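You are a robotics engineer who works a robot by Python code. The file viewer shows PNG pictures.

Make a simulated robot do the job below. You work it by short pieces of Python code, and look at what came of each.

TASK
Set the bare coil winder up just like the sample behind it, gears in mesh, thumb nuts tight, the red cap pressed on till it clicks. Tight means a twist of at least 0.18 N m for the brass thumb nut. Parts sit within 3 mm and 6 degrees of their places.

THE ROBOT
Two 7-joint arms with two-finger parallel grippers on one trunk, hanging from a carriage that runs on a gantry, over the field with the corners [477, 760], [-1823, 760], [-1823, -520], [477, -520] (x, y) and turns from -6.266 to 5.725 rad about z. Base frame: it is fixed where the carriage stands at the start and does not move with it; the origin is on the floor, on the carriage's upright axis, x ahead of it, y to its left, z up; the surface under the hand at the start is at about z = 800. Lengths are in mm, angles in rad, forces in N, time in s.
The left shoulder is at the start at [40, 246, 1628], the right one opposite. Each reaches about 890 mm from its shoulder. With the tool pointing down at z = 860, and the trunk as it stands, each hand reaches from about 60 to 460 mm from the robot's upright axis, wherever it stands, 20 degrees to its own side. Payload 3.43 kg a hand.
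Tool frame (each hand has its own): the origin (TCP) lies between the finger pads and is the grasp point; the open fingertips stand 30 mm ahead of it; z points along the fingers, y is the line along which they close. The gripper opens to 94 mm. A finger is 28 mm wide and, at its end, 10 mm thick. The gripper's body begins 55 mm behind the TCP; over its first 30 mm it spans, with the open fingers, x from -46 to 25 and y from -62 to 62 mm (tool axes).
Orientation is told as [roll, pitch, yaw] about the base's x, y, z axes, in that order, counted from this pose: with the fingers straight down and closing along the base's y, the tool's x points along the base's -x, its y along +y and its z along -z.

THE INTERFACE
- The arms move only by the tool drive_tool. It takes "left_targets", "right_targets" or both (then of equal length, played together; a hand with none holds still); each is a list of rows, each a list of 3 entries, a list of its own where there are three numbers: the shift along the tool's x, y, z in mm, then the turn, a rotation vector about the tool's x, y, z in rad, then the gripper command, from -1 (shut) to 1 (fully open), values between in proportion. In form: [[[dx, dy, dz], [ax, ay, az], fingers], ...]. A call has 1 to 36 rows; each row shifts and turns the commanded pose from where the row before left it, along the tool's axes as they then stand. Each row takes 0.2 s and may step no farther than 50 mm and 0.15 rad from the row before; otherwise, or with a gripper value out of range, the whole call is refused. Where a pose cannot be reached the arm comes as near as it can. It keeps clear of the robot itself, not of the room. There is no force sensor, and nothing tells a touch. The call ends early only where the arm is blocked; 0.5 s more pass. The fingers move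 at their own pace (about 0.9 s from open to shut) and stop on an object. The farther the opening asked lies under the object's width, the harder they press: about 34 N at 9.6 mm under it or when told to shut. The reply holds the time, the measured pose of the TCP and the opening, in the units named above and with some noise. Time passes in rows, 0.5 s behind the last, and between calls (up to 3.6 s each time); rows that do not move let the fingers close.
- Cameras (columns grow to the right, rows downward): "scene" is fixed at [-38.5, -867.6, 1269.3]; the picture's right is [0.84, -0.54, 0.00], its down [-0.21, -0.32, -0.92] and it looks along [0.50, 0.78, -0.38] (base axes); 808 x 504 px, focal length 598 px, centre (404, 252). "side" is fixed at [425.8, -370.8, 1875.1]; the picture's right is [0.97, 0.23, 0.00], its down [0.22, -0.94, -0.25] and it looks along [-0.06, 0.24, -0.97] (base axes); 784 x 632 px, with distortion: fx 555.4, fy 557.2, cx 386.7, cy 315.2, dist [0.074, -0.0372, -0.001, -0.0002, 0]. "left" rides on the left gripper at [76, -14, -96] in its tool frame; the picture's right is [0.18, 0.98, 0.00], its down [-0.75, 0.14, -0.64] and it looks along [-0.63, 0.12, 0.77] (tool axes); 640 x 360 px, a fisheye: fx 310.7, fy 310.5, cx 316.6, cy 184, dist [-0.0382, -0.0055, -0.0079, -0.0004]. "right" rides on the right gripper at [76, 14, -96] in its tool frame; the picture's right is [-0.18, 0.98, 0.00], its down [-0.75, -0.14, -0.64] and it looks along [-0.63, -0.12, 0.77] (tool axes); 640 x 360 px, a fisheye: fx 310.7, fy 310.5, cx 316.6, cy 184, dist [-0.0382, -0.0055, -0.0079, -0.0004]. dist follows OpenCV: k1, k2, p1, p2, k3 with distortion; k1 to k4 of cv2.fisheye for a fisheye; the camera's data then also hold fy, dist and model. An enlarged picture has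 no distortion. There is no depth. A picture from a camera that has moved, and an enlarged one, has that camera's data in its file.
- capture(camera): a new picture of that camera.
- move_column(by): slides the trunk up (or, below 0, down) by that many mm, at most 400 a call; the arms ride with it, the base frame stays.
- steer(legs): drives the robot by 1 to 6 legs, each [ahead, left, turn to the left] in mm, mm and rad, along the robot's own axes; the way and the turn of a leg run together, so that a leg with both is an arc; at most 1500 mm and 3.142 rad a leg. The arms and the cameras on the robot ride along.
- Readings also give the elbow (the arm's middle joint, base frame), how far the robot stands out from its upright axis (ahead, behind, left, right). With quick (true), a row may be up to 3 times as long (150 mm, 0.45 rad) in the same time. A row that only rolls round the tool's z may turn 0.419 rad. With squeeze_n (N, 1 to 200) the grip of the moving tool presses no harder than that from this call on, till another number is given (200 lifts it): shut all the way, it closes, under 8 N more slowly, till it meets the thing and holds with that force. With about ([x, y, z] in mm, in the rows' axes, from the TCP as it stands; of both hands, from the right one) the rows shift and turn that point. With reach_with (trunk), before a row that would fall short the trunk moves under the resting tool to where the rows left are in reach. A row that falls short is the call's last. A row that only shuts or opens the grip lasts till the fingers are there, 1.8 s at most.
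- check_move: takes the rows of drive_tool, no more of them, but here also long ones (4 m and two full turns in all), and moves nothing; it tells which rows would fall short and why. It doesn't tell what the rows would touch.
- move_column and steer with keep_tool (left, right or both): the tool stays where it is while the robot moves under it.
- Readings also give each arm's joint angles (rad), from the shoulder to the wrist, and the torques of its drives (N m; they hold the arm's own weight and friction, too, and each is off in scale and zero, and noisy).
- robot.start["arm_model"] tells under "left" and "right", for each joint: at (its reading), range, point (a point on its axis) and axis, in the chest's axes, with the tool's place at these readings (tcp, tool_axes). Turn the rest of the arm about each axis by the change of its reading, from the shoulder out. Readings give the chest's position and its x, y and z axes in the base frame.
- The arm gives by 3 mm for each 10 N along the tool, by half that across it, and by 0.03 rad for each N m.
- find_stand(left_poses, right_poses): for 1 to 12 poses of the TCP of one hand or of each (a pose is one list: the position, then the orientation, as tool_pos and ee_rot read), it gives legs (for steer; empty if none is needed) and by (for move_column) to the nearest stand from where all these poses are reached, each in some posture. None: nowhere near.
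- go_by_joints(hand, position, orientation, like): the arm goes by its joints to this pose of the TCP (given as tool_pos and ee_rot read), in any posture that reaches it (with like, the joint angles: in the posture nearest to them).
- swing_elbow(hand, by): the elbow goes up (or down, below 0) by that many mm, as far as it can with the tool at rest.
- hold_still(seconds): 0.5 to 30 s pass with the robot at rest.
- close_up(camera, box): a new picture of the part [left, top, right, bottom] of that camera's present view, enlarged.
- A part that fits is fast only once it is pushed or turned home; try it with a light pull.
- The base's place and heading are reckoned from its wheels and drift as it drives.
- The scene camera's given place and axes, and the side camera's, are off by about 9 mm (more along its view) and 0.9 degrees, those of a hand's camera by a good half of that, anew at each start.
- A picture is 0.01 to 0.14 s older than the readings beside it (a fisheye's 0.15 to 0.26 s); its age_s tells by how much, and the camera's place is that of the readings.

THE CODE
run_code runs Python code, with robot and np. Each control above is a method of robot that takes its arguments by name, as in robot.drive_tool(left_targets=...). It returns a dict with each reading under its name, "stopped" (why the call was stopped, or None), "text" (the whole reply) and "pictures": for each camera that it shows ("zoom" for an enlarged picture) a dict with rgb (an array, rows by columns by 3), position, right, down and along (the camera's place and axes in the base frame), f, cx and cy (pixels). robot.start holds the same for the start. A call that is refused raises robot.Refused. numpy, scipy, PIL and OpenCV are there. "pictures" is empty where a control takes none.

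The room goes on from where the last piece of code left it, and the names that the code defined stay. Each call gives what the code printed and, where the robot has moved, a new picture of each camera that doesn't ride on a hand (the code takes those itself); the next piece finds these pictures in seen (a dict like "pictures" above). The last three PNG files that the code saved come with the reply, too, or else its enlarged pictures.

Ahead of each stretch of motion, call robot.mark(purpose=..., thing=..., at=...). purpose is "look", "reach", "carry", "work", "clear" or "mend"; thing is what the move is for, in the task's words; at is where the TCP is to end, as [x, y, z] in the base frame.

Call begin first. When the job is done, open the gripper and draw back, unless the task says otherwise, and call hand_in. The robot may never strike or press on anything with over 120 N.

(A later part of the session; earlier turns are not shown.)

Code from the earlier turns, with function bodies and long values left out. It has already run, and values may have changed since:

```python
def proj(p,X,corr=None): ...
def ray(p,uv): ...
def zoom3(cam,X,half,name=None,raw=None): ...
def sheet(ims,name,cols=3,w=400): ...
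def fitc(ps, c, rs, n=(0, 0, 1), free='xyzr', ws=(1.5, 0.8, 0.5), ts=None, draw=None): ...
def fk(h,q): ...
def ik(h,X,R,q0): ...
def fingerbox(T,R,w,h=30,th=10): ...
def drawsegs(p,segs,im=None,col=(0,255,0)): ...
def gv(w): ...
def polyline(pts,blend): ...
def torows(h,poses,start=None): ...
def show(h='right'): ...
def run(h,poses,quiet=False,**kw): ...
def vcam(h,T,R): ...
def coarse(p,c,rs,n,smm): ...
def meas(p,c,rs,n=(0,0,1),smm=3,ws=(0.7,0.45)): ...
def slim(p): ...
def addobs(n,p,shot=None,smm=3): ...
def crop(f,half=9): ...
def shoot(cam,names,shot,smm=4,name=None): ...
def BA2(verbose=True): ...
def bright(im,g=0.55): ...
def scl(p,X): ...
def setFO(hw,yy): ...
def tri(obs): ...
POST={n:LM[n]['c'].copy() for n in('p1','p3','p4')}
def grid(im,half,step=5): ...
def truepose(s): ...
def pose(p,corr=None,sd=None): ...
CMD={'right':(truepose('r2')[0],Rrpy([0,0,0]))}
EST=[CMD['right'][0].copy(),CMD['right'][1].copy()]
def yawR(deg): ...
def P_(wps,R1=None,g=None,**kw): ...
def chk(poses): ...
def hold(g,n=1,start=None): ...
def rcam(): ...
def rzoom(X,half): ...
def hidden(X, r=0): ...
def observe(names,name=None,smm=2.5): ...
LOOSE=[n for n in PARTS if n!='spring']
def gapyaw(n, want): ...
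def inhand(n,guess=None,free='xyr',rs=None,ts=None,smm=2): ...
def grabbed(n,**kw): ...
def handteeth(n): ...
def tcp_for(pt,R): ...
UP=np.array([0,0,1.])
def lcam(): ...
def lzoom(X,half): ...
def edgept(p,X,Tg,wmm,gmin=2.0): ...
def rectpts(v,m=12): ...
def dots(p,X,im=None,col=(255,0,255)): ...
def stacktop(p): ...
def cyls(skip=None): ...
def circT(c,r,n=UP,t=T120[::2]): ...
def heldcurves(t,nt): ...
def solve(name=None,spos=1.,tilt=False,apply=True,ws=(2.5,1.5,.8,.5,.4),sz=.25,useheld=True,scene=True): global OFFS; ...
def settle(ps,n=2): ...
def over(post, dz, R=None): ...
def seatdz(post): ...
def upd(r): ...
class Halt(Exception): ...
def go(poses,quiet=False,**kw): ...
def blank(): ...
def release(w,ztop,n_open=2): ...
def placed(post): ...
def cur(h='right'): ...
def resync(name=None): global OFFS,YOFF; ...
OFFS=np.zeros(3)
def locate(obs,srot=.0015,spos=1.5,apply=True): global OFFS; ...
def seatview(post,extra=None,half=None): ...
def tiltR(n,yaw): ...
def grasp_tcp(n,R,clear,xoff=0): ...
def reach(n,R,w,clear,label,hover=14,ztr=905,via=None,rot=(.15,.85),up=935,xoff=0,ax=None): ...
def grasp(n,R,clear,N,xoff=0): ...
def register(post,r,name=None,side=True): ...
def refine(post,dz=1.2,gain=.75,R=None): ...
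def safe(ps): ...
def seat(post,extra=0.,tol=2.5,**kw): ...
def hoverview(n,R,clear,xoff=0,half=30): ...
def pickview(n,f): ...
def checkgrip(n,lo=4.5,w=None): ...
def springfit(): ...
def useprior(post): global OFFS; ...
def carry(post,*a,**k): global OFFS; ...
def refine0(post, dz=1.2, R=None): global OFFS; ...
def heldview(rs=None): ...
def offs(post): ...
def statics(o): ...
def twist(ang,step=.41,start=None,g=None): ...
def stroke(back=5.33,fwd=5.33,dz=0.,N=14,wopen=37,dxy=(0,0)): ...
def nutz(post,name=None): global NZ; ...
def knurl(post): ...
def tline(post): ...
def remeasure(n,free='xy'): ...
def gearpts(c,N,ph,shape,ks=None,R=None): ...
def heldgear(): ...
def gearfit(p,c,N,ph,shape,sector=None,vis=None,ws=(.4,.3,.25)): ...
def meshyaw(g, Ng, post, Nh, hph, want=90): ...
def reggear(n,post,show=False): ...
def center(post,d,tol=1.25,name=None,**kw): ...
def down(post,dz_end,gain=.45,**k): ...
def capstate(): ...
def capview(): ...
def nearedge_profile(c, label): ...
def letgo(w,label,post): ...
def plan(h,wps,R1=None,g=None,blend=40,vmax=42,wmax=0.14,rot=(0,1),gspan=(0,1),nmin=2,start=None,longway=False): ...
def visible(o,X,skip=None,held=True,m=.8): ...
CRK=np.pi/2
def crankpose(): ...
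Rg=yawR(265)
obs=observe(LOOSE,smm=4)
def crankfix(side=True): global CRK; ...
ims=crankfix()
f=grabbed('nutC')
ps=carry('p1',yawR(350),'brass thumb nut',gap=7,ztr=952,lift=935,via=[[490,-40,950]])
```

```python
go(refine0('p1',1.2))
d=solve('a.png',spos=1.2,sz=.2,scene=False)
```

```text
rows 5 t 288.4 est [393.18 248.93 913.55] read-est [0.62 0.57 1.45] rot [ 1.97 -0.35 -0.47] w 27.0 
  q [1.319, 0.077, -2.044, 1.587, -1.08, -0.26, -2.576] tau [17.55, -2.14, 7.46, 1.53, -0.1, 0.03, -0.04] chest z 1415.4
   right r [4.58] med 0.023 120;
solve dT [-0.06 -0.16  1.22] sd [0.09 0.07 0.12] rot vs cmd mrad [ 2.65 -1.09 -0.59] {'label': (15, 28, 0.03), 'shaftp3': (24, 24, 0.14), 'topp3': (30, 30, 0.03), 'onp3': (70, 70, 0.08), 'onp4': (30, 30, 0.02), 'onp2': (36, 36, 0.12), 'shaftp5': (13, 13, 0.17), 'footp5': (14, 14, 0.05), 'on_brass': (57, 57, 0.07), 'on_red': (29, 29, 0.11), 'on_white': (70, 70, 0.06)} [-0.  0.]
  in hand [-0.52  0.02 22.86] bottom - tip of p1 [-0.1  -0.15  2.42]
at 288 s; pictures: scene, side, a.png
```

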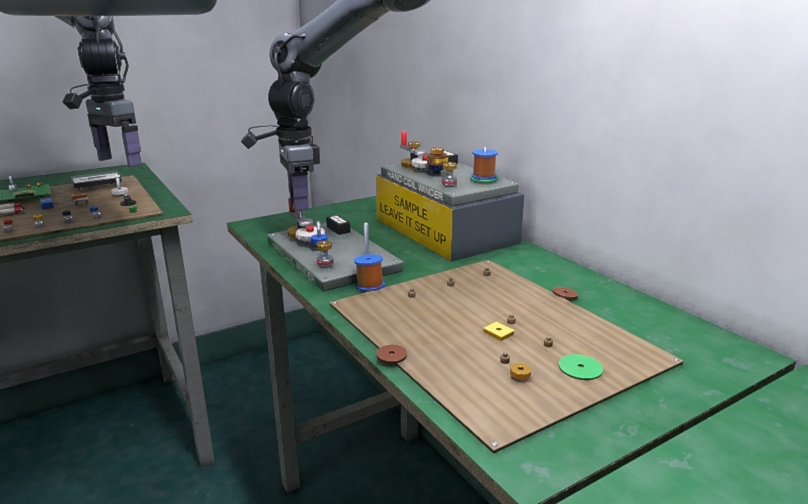

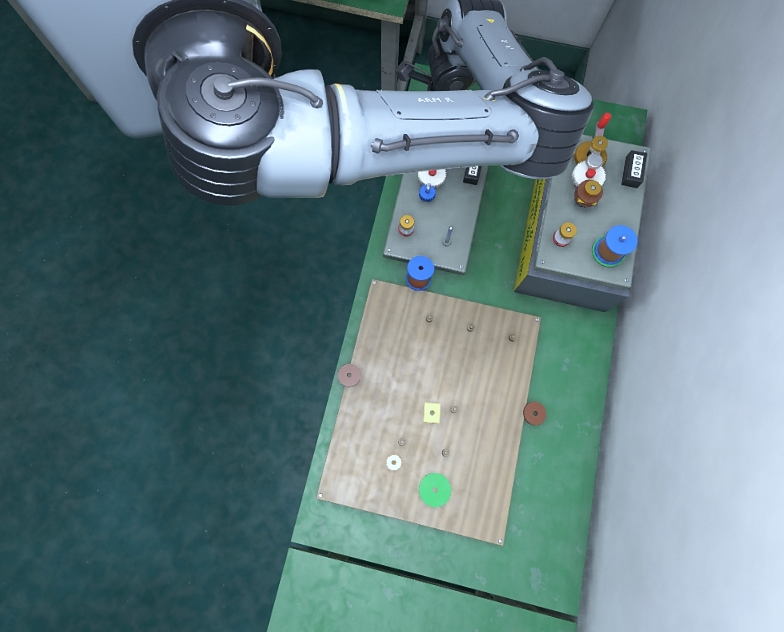

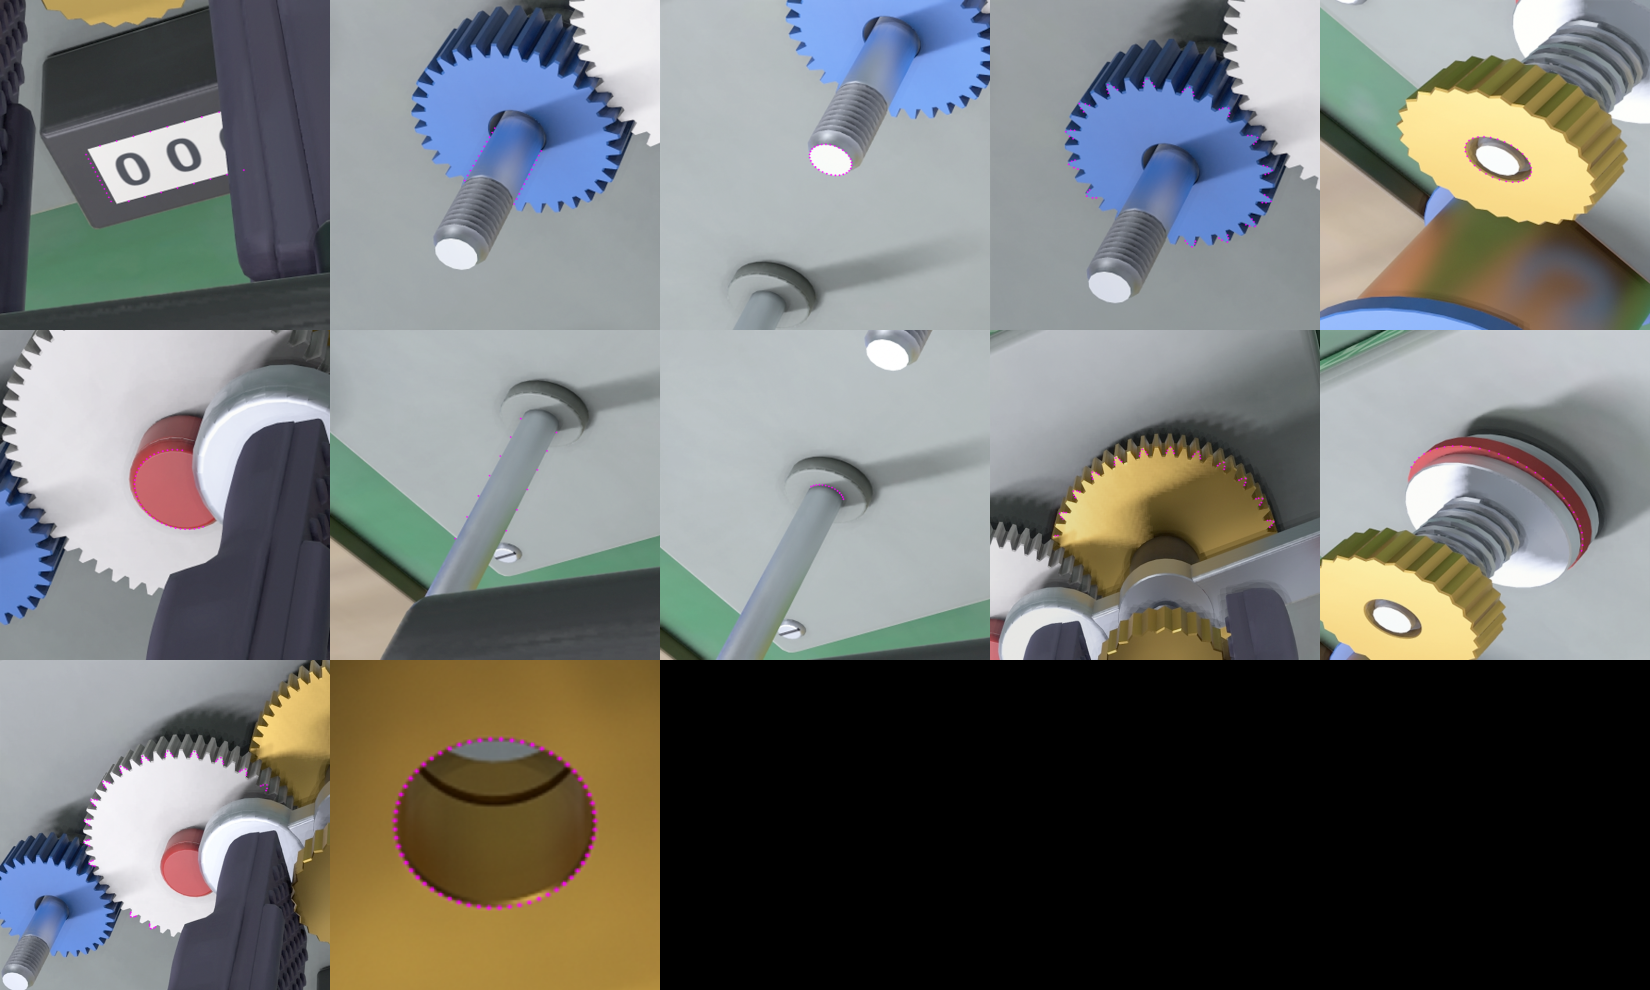

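```python
d=center('p1',d,scene=False)
go(settle(down('p1',-10.0),2))
d=solve('a.png',spos=1.5,sz=.4,scene=False,apply=False)
print(cur()[0]-EST[0], EST[0])
```

```text
rows 7 t 289.9 est [393.16 248.84 902.35] read-est [0.04 0.66 3.45] rot [ 1.97 -0.35 -0.47] w 27.0 
  q [1.302, 0.068, -2.056, 1.56, -1.061, -0.265, -2.592] tau [16.04, -1.52, 5.8, 1.27, 0.0, -0.04, -0.09] chest z 1415.5
   right r [4.59] med 0.006 120;
solve dT [-0.06  0.12  1.87] sd [0.09 0.07 0.11] rot vs cmd mrad [ 2.79 -1.2  -1.36] {'label': (15, 27, 0.05), 'shaftp3': (24, 24, 0.14), 'topp3': (30, 30, 0.03), 'onp3': (70, 70, 0.08), 'onp4': (30, 30, 0.03), 'onp2': (27, 27, 0.13), 'shaftp5': (9, 9, 0.15), 'footp5': (14, 14, 0.04), 'on_brass': (57, 57, 0.05), 'on_red': (30, 30, 0.11), 'on_white': (70, 70, 0.04)} [-0. -0.]
  in hand [-0.64  0.06 22.85] bottom - tip of p1 [ 0.01  0.06 -8.12]
[0.09 0.55 1.58] [393.11 248.95 904.22]
at 290 s; pictures: scene, side, a.png
```

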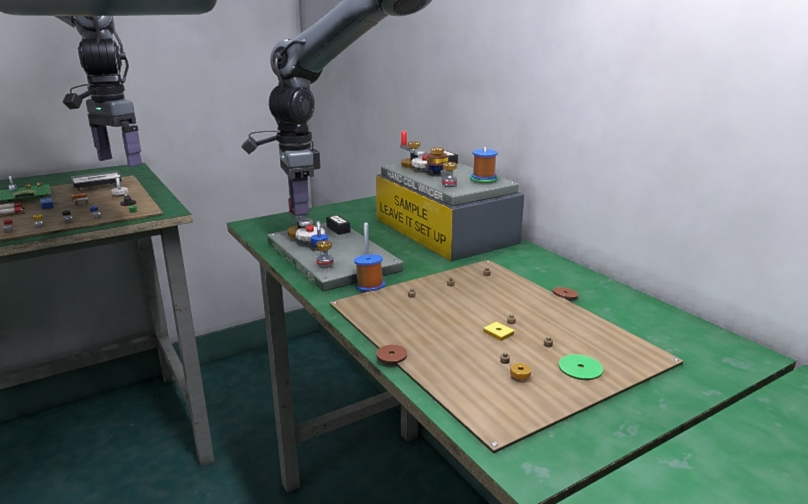

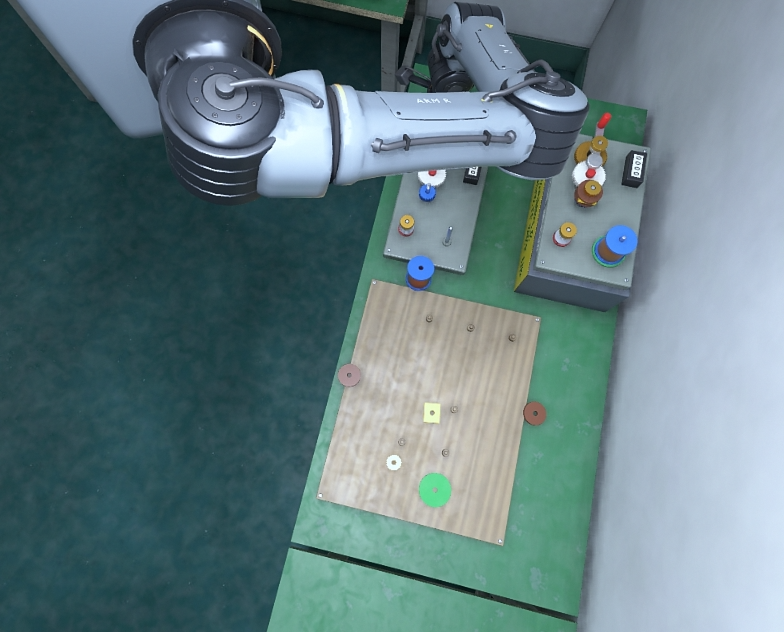

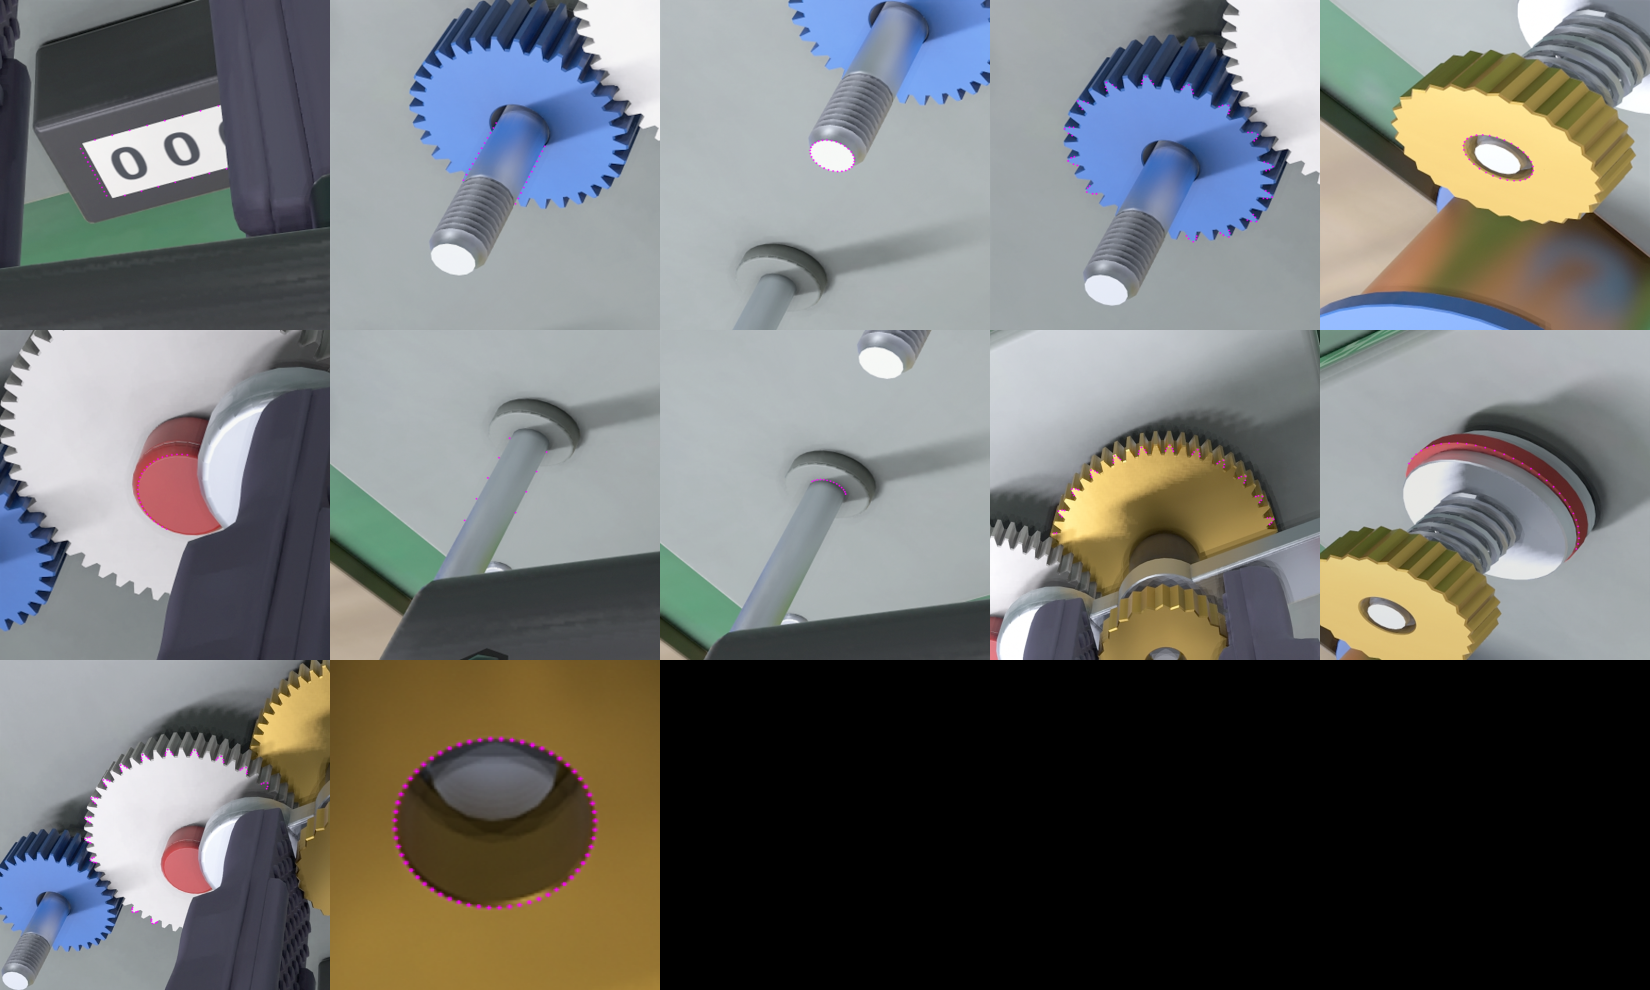

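```python
robot.mark(purpose='work',thing='brass thumb nut',at=[393.8,248.9,901.5])
NZ=POST['p1'][2]+4.0
ps=settle(twist(5.33),1); safe(ps); go(ps)
im=nutz('p1'); tline('p1')
zs=zoom3('scene',np.r_[POST['p1'][:2],875],55)
sheet([im,bright(zs['rgb'],.7)],'a.png',2,700)
```

```text
rows 14 t 293.1 est [393.16 248.84 902.35] read-est [ 0.84  0.06 -0.45] rot [-5.67 -1.36 -5.64] w 26.6 
  q [1.07, 0.147, -1.738, 1.497, -1.293, -0.476, 2.58] tau [16.1, -3.5, 8.15, 4.5, 0.35, 0.29, -0.07] chest z 1415.2
nut top above tip 3.88 med 0.052 tau7 -0.07
  tau7 -0.07 q7 2.58 lag mrad -5.6 w 26.6 knurl (np.float64(-1.99), np.float64(0.024))
at 293 s; pictures: scene, side, a.png
```

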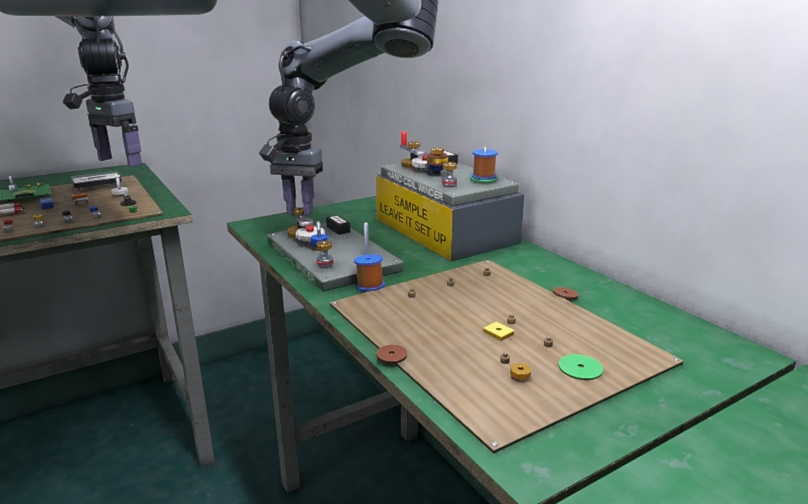

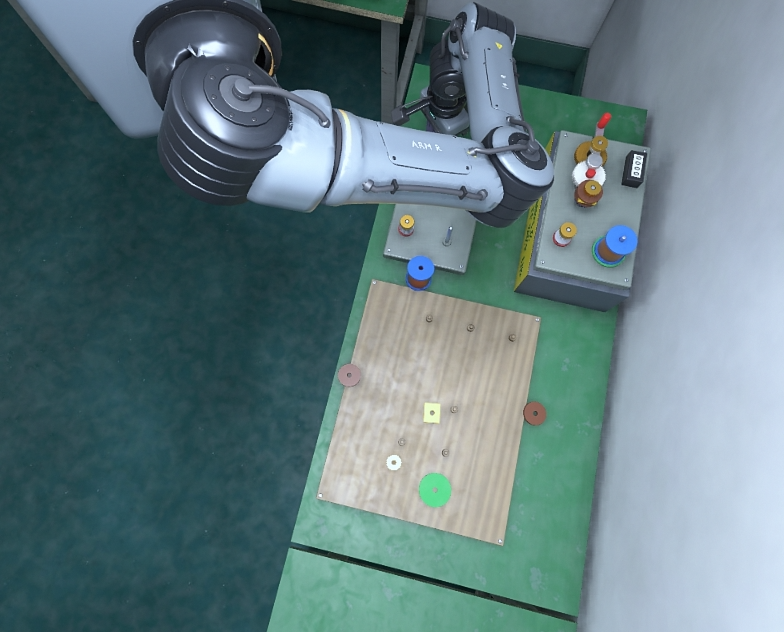

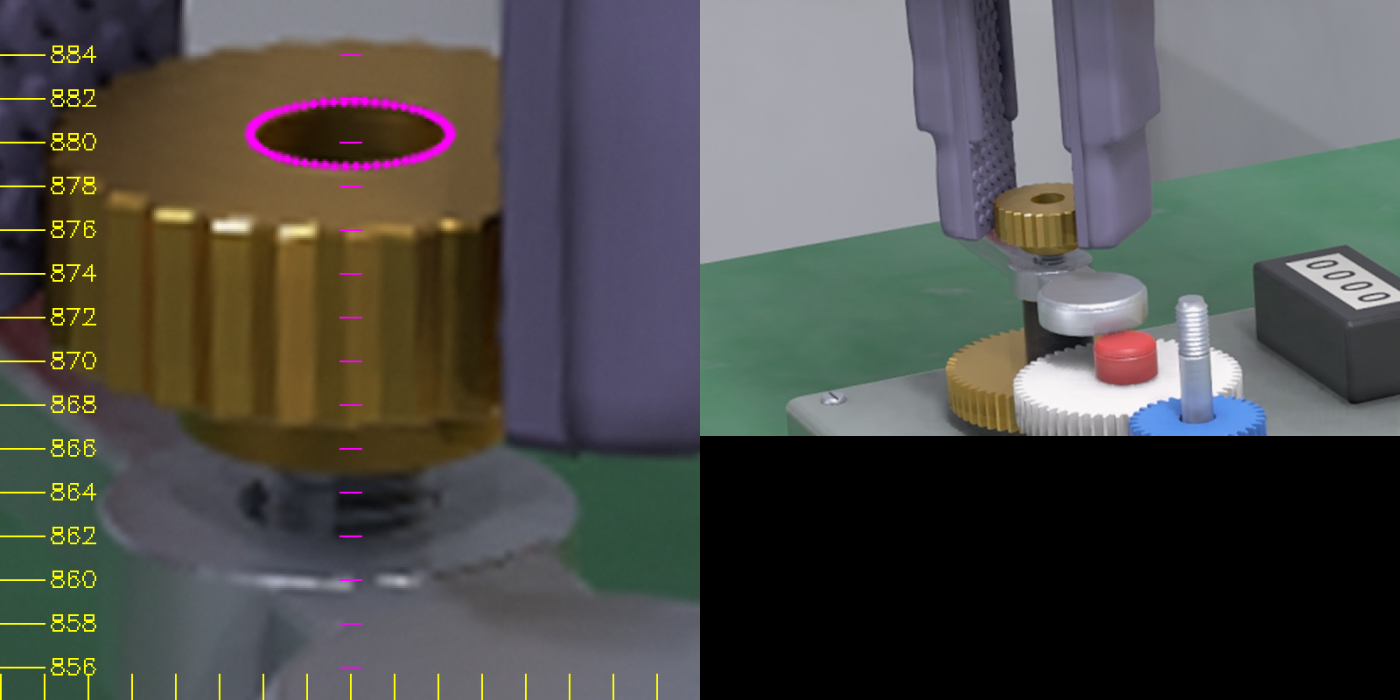

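```python
EST[:]=[CMD['right'][0]+OFFS,cur()[1]]
d=solve('a.png',spos=2,sz=1.5,scene=True,apply=False)
print(EST[0], CMD['right'][0]+OFFS)
```

```text
right r [4.6] med 0.027 120;   scene r [4.44] med 0.06 120;
solve dT [0.77 0.46 0.05] sd [0.08 0.08 0.17] rot vs cmd mrad [-7.17 -2.23 -1.35] {'label': (17, 17, 0.06), 'shaftp3': (24, 24, 0.08), 'topp3': (30, 30, 0.51), 'onp3': (60, 70, 0.42), 'onp2': (44, 44, 0.12), 'shaftp5': (2, 13, 0.62), 'footp5': (12, 14, 0.37), 'on_brass': (36, 42, 0.41), 'on_white': (89, 97, 0.34)} [ 0.07 -0.09  0.11 -0.06]
  in hand [-0.46  0.11 22.25] bottom - tip of p1 [ 0.48  0.51 -9.34]
[394.02 249.08 902.24] [393.16 248.84 902.35]
at 293 s; pictures: a.png
```

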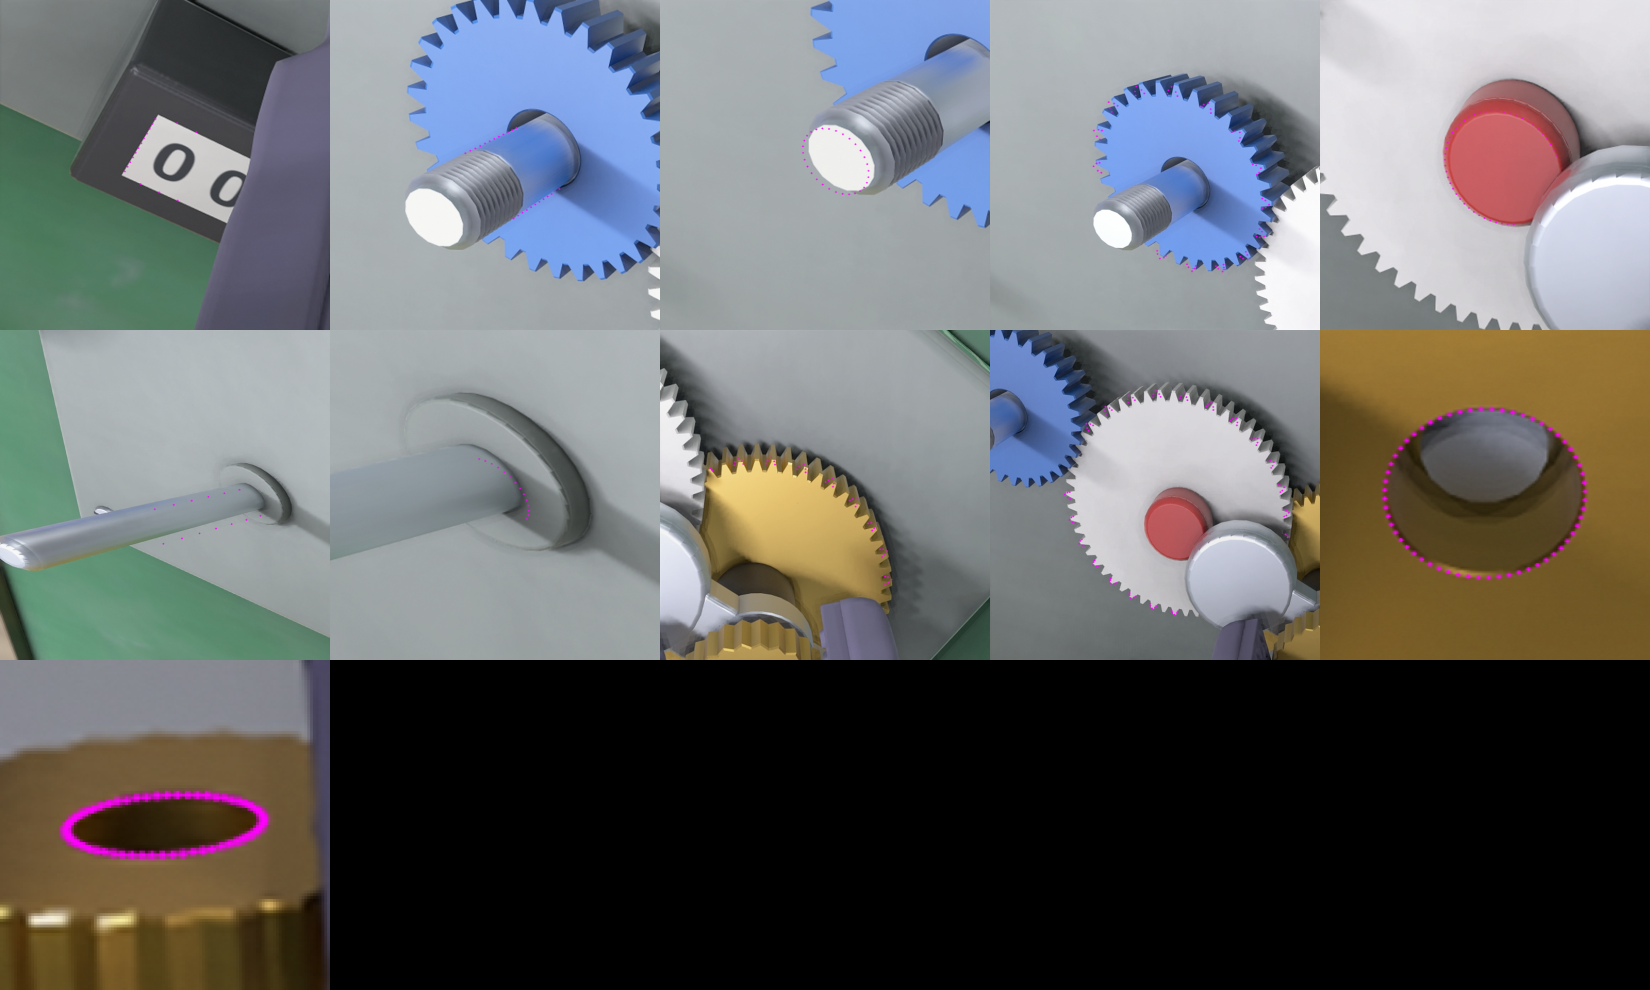

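```python
stroke(wopen=35)
im=nutz('p1'); tline('p1')
zs=zoom3('scene',np.r_[POST['p1'][:2],875],55)
d=solve(None,spos=2,sz=2.5,scene=True,apply=False); print(EST[0])
sheet([im,bright(zs['rgb'],.7)],'a.png',2,700)
```

```text
rows 29 t 300.5 est [393.16 248.84 902.35] read-est [ 0.84 -0.74 -1.15] rot [-5.7  -5.62 -0.65] w 26.6 
  q [1.059, 0.15, -1.724, 1.496, -1.3, -0.489, 2.566] tau [16.94, -3.48, 7.8, 4.16, 0.62, -0.03, -0.1] chest z 1413.0
nut top above tip 2.84 med 0.053 tau7 -0.1
  tau7 -0.1 q7 2.566 lag mrad -0.7 w 26.6 knurl (np.float64(6.14), np.float64(0.033))
   right r [4.59] med 0.043 120;   scene r [4.44] med 0.037 120;
solve dT [-0.15  0.18  0.06] sd [0.12 0.09 0.25] rot vs cmd mrad [-6.27 -6.04  1.35] {'label': (7, 17, 0.29), 'shaftp3': (11, 24, 0.11), 'topp3': (0, 30, None), 'onp3': (14, 70, 0.3), 'onp2': (5, 44, 0.19), 'shaftp5': (0, 13, None), 'footp5': (0, 14, None), 'on_brass': (39, 42, 0.22), 'on_white': (16, 97, 0.17)} [ 0.06 -0.08  0.08 -0.06]
  in hand [-1.59 -0.06 23.43] bottom - tip of p1 [  0.63   0.92 -10.52]
[392.84 248.99 903.05]
at 301 s; pictures: scene, side, a.png
```

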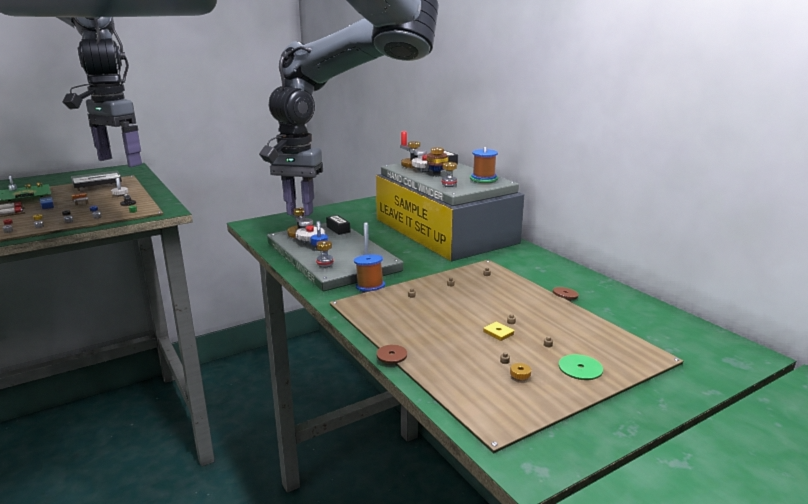

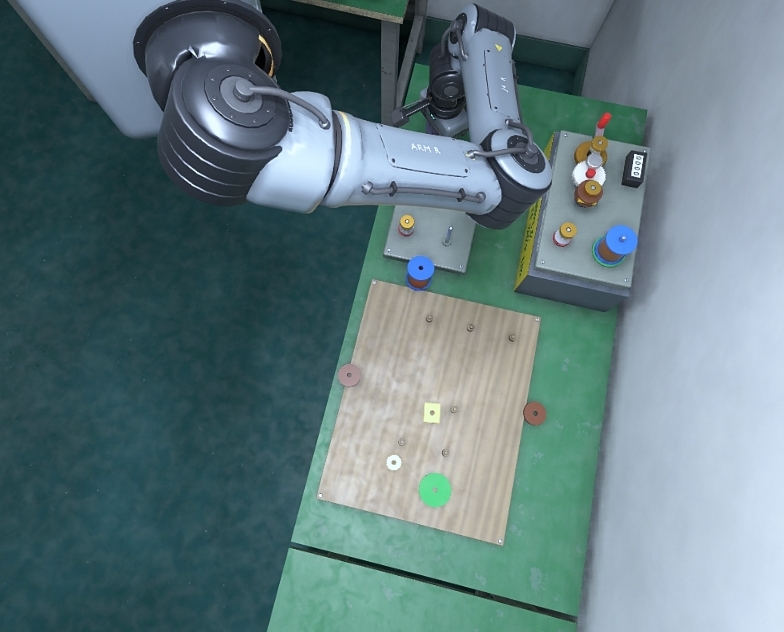

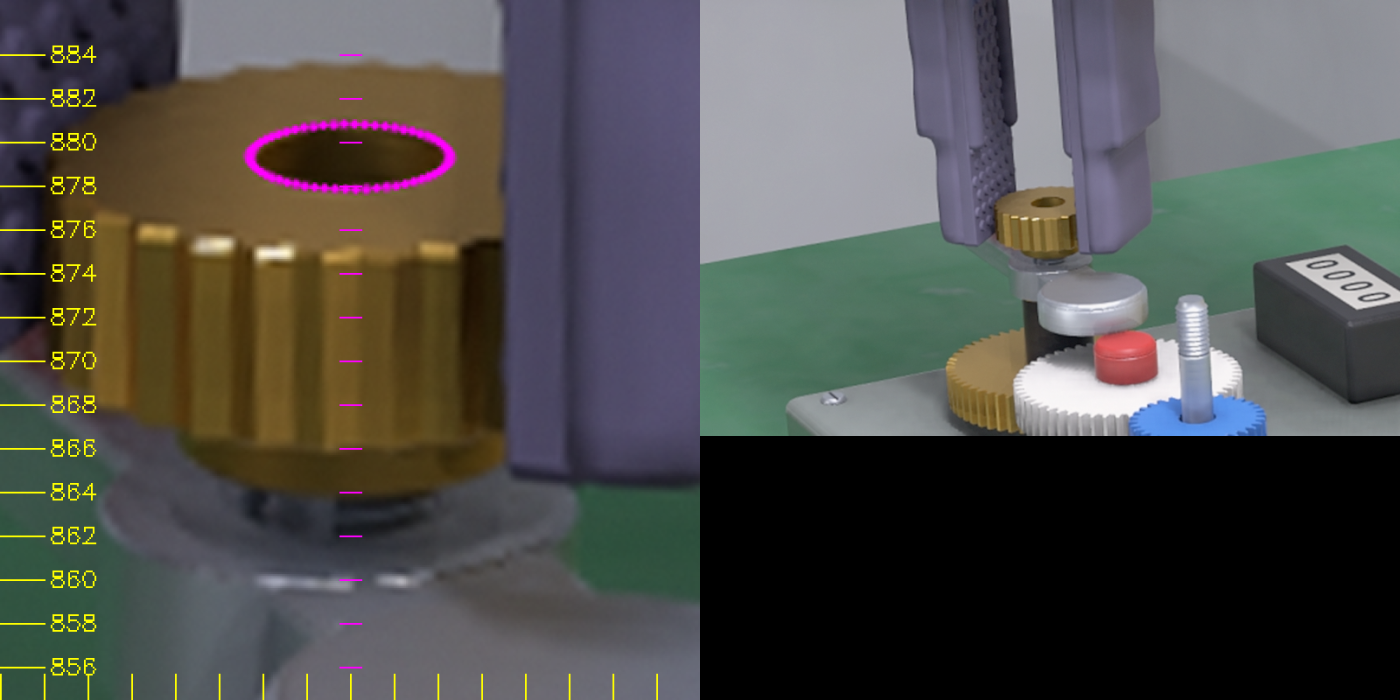

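```python
ims=[]
for i in range(2):
    stroke(wopen=35)
    ims.append(nutz('p1')); tline('p1')
zs=zoom3('scene',np.r_[POST['p1'][:2],875],55)
sheet([ims[-1],bright(zs['rgb'],.7)],'a.png',2,700)
```

```text
rows 29 t 308.4 est [393.16 248.84 902.35] read-est [-0.16  0.46 -0.85] rot [-6.38 -2.07 -2.64] w 26.6 
  q [1.044, 0.15, -1.702, 1.489, -1.318, -0.503, 2.557] tau [17.14, -3.94, 8.2, 3.72, 0.38, -0.02, -0.04] chest z 1414.8
nut top above tip 1.79 med 0.078 tau7 -0.04
  tau7 -0.04 q7 2.557 lag mrad -2.6 w 26.6 knurl (np.float64(2.22), np.float64(0.031))
rows 29 t 315.9 est [393.16 248.84 902.35] read-est [-0.46  0.06 -1.15] rot [-4.3  -5.61 -6.66] w 26.6 
  q [1.075, 0.147, -1.751, 1.501, -1.283, -0.476, 2.585] tau [17.6, -3.18, 8.72, 4.44, 0.38, -0.02, -0.08] chest z 1414.8
nut top above tip 0.74 med 0.046 tau7 -0.08
  tau7 -0.08 q7 2.585 lag mrad -6.7 w 26.6 knurl (np.float64(-1.84), np.float64(0.033))
at 316 s; pictures: scene, side, a.png
```

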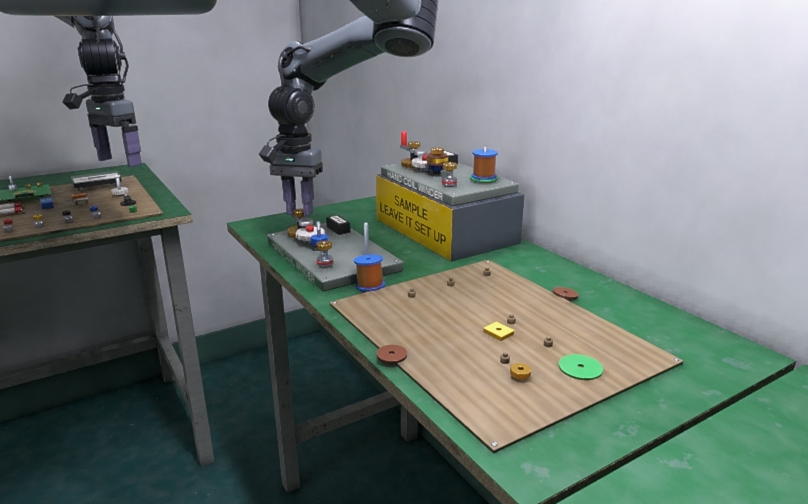

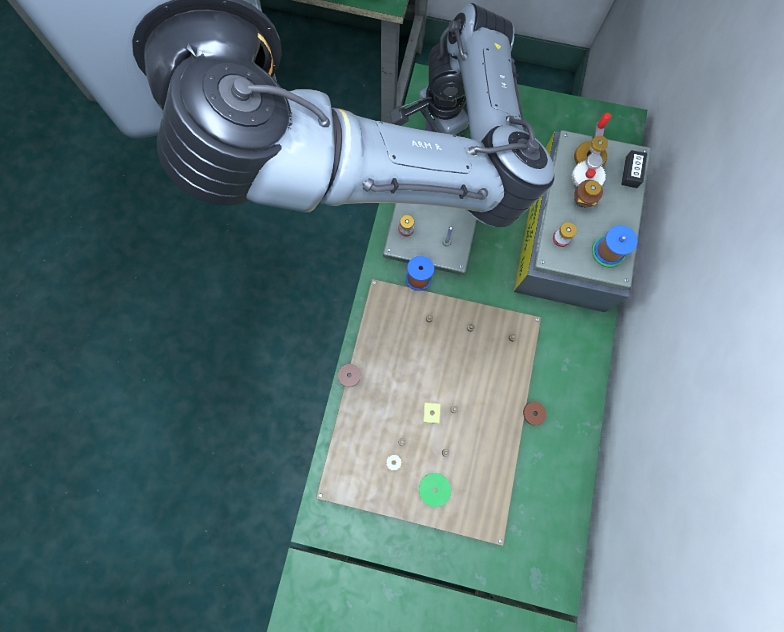

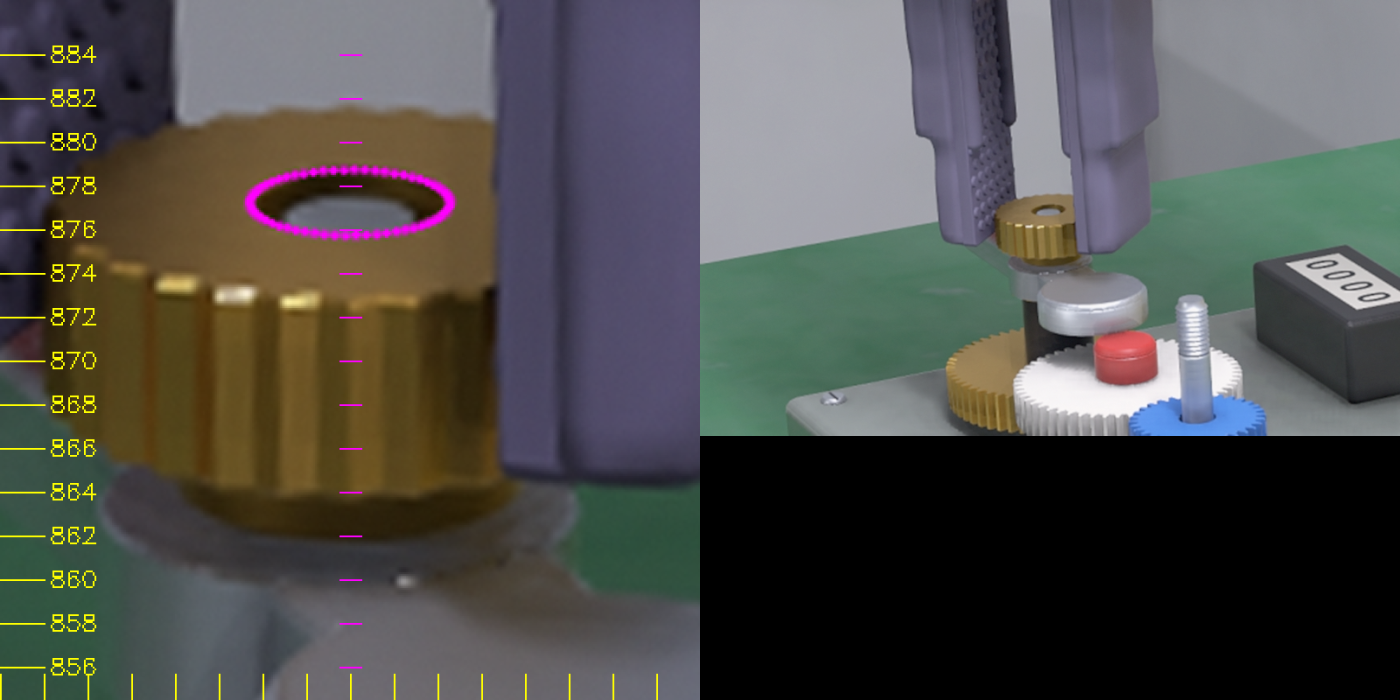

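```python
def crankw():
    hub=np.r_[POST['p1'][:2],863.5]; w0=hub+[-26.5*np.cos(CRK),-26.5*np.sin(CRK),0]; z=zoom3('scene',w0,22)
    t=np.radians(np.arange(150,380,3)); W=fitc([z],w0,[12.72],UP,'xy',ws=(2,1.2,.7,.5),ts=[t])
    o,dr=ray(z,proj(z,W['c'])); s=np.array([dr[1],-dr[0]]); s/=np.linalg.norm(s)
    A=np.radians(np.arange(60,120,.05)); P=hub[:2]-26.5*np.c_[np.cos(A),np.sin(A)]; a=A[np.argmin(np.abs((P-o[:2])@s))]
    print('  crank heading by weight',round(np.degrees(a),2),'med',round(W['med'],2)); return W['ims'][0]
im0=crankw()
stroke(fwd=3.5,N=34,wopen=35); tline('p1'); im1=crankw()
sheet([im0,im1],'a.png',2,700)
```

```text
crank heading by weight 90.25 med 0.04
rows 25 t 322.3 est [393.16 248.84 902.35] read-est [ 1.44  0.76 -1.85] rot [-4.43 -5.52 -2.66] w 26.2 
  q [1.096, 0.141, -1.777, 1.499, -1.262, -0.452, 0.757] tau [16.82, -4.15, 7.76, 4.61, 0.53, 0.56, -0.04] chest z 1414.8
  tau7 -0.04 q7 0.757 lag mrad -2.7 w 26.2 knurl (np.float64(4.78), np.float64(0.022))
  crank heading by weight 90.25 med 0.03
at 322 s; pictures: scene, side, a.png
```

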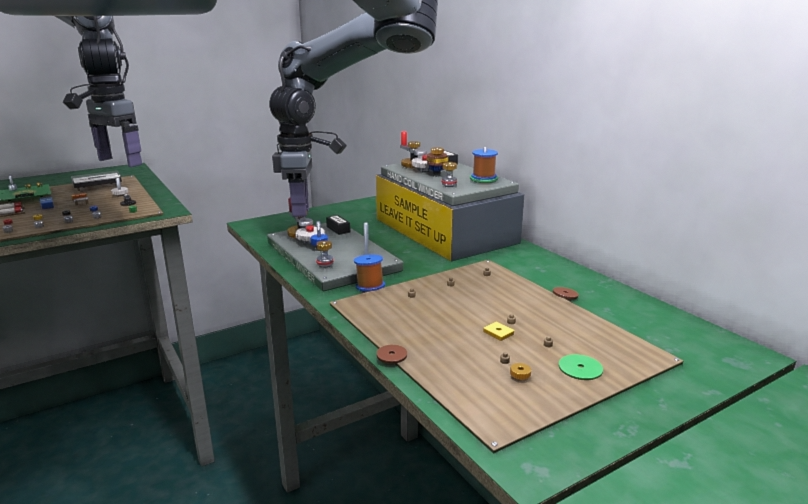

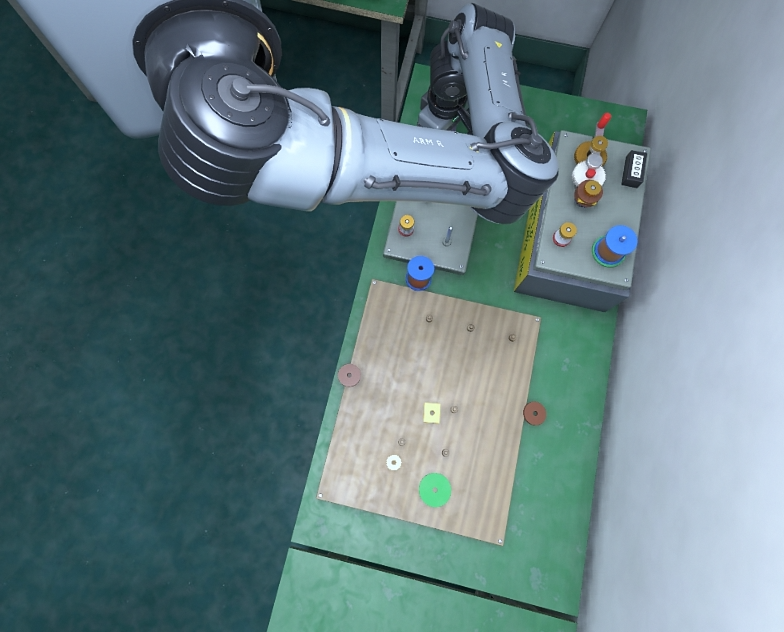

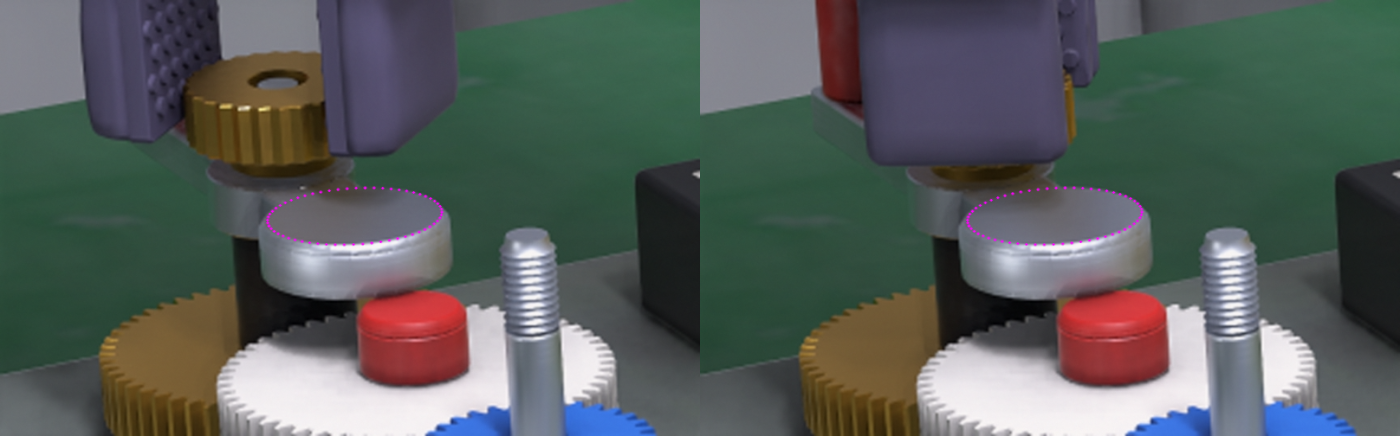

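```python
def crankw(ret=False):
    hub=np.r_[POST['p1'][:2],863.5]; w0=hub+[-26.5*np.cos(CRK),-26.5*np.sin(CRK),0]; z=zoom3('scene',w0,22)
    t=np.radians(np.arange(150,380,3)); W=fitc([z],w0,[12.72],UP,'xy',ws=(2,1.2,.7,.5),ts=[t])
    o,dr=ray(z,proj(z,W['c'])); s=np.array([dr[1],-dr[0]]); s/=np.linalg.norm(s)
    A=np.radians(np.arange(60,120,.05)); P=hub[:2]-26.5*np.c_[np.cos(A),np.sin(A)]; a=A[np.argmin(np.abs((P-o[:2])@s))]
    print('  crank heading by weight',round(np.degrees(a),2),'med',round(W['med'],2)); return W['ims'][0],np.degrees(a)
tot=3.5
for a in (.3,.25,.2,.2):
    go(settle(twist(a),1),quiet=True,squeeze_n=34); tot+=a; print('total',round(tot,2)); tq=tline('p1'); im,h=crankw()
    if tq>=.2 or abs(h-90.25)>1.5: break
sheet([im],'a.png',1,700)
```

```text
total 3.8
  tau7 -0.02 q7 1.065 lag mrad -6.7 w 26.2 knurl (np.float64(4.93), np.float64(0.033))
  crank heading by weight 90.3 med 0.02
total 4.05
  tau7 -0.03 q7 1.306 lag mrad -1.6 w 26.2 knurl (np.float64(4.83), np.float64(0.037))
  crank heading by weight 90.25 med 0.02
total 4.25
  tau7 -0.02 q7 1.504 lag mrad -1.6 w 26.2 knurl (np.float64(4.83), np.float64(0.024))
  crank heading by weight 90.2 med 0.04
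total 4.45
  tau7 0.09 q7 1.716 lag mrad -0.6 w 26.2 knurl (np.float64(6.1), np.float64(0.033))
  crank heading by weight 90.0 med 0.05
at 325 s; pictures: scene, side, a.png
```

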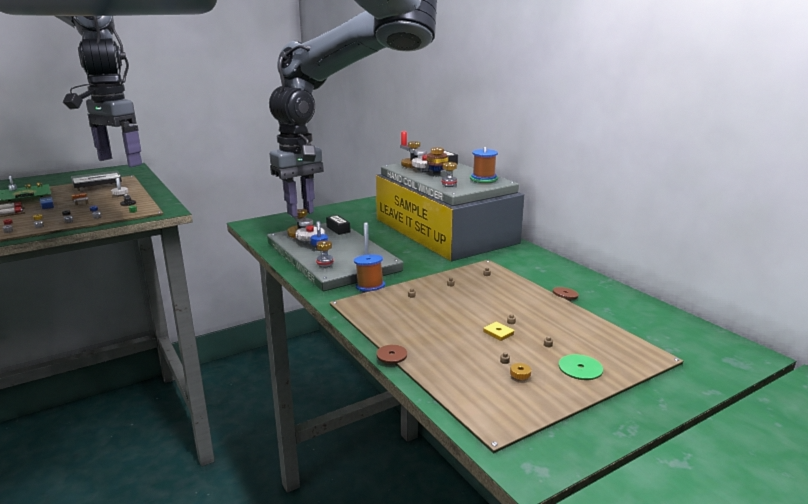

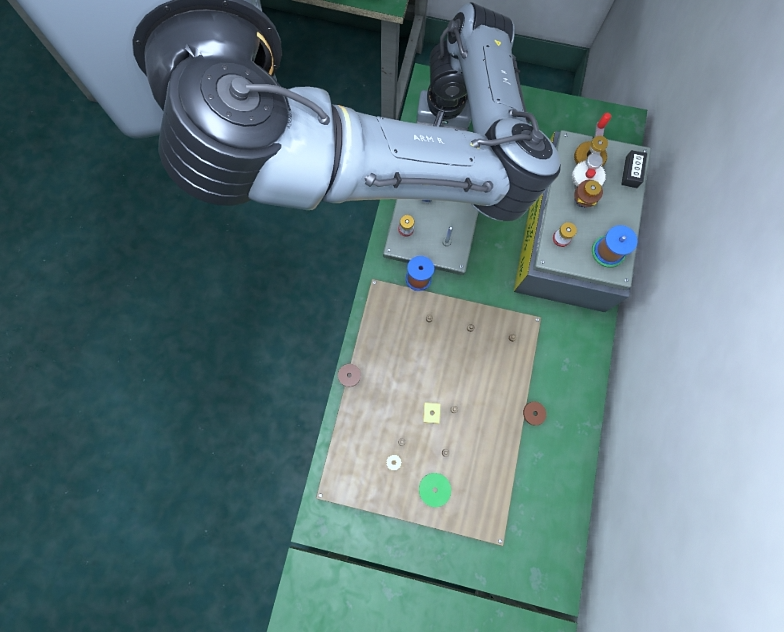

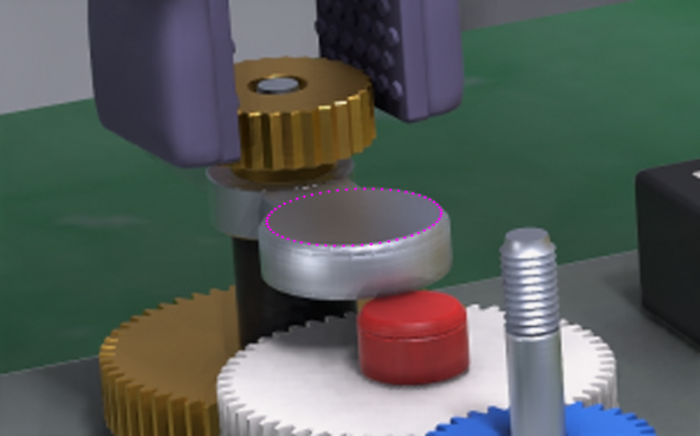

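```python
for a in (.2,.15):
    go(settle(twist(a),1),quiet=True,squeeze_n=34); tot+=a; print('total',round(tot,2)); tq=tline('p1'); im,h=crankw()
    if tq>=.2 or abs(h-90.25)>1.5: break
im2=nutz('p1')
sheet([im,im2],'a.png',2,700)
```

```text
total 4.65
  tau7 0.2 q7 1.89 lag mrad 7.4 w 26.2 knurl (np.float64(6.35), np.float64(0.025))
  crank heading by weight 90.1 med 0.04
nut top above tip -0.12 med 0.079 tau7 0.2
at 326 s; pictures: scene, side, a.png
```

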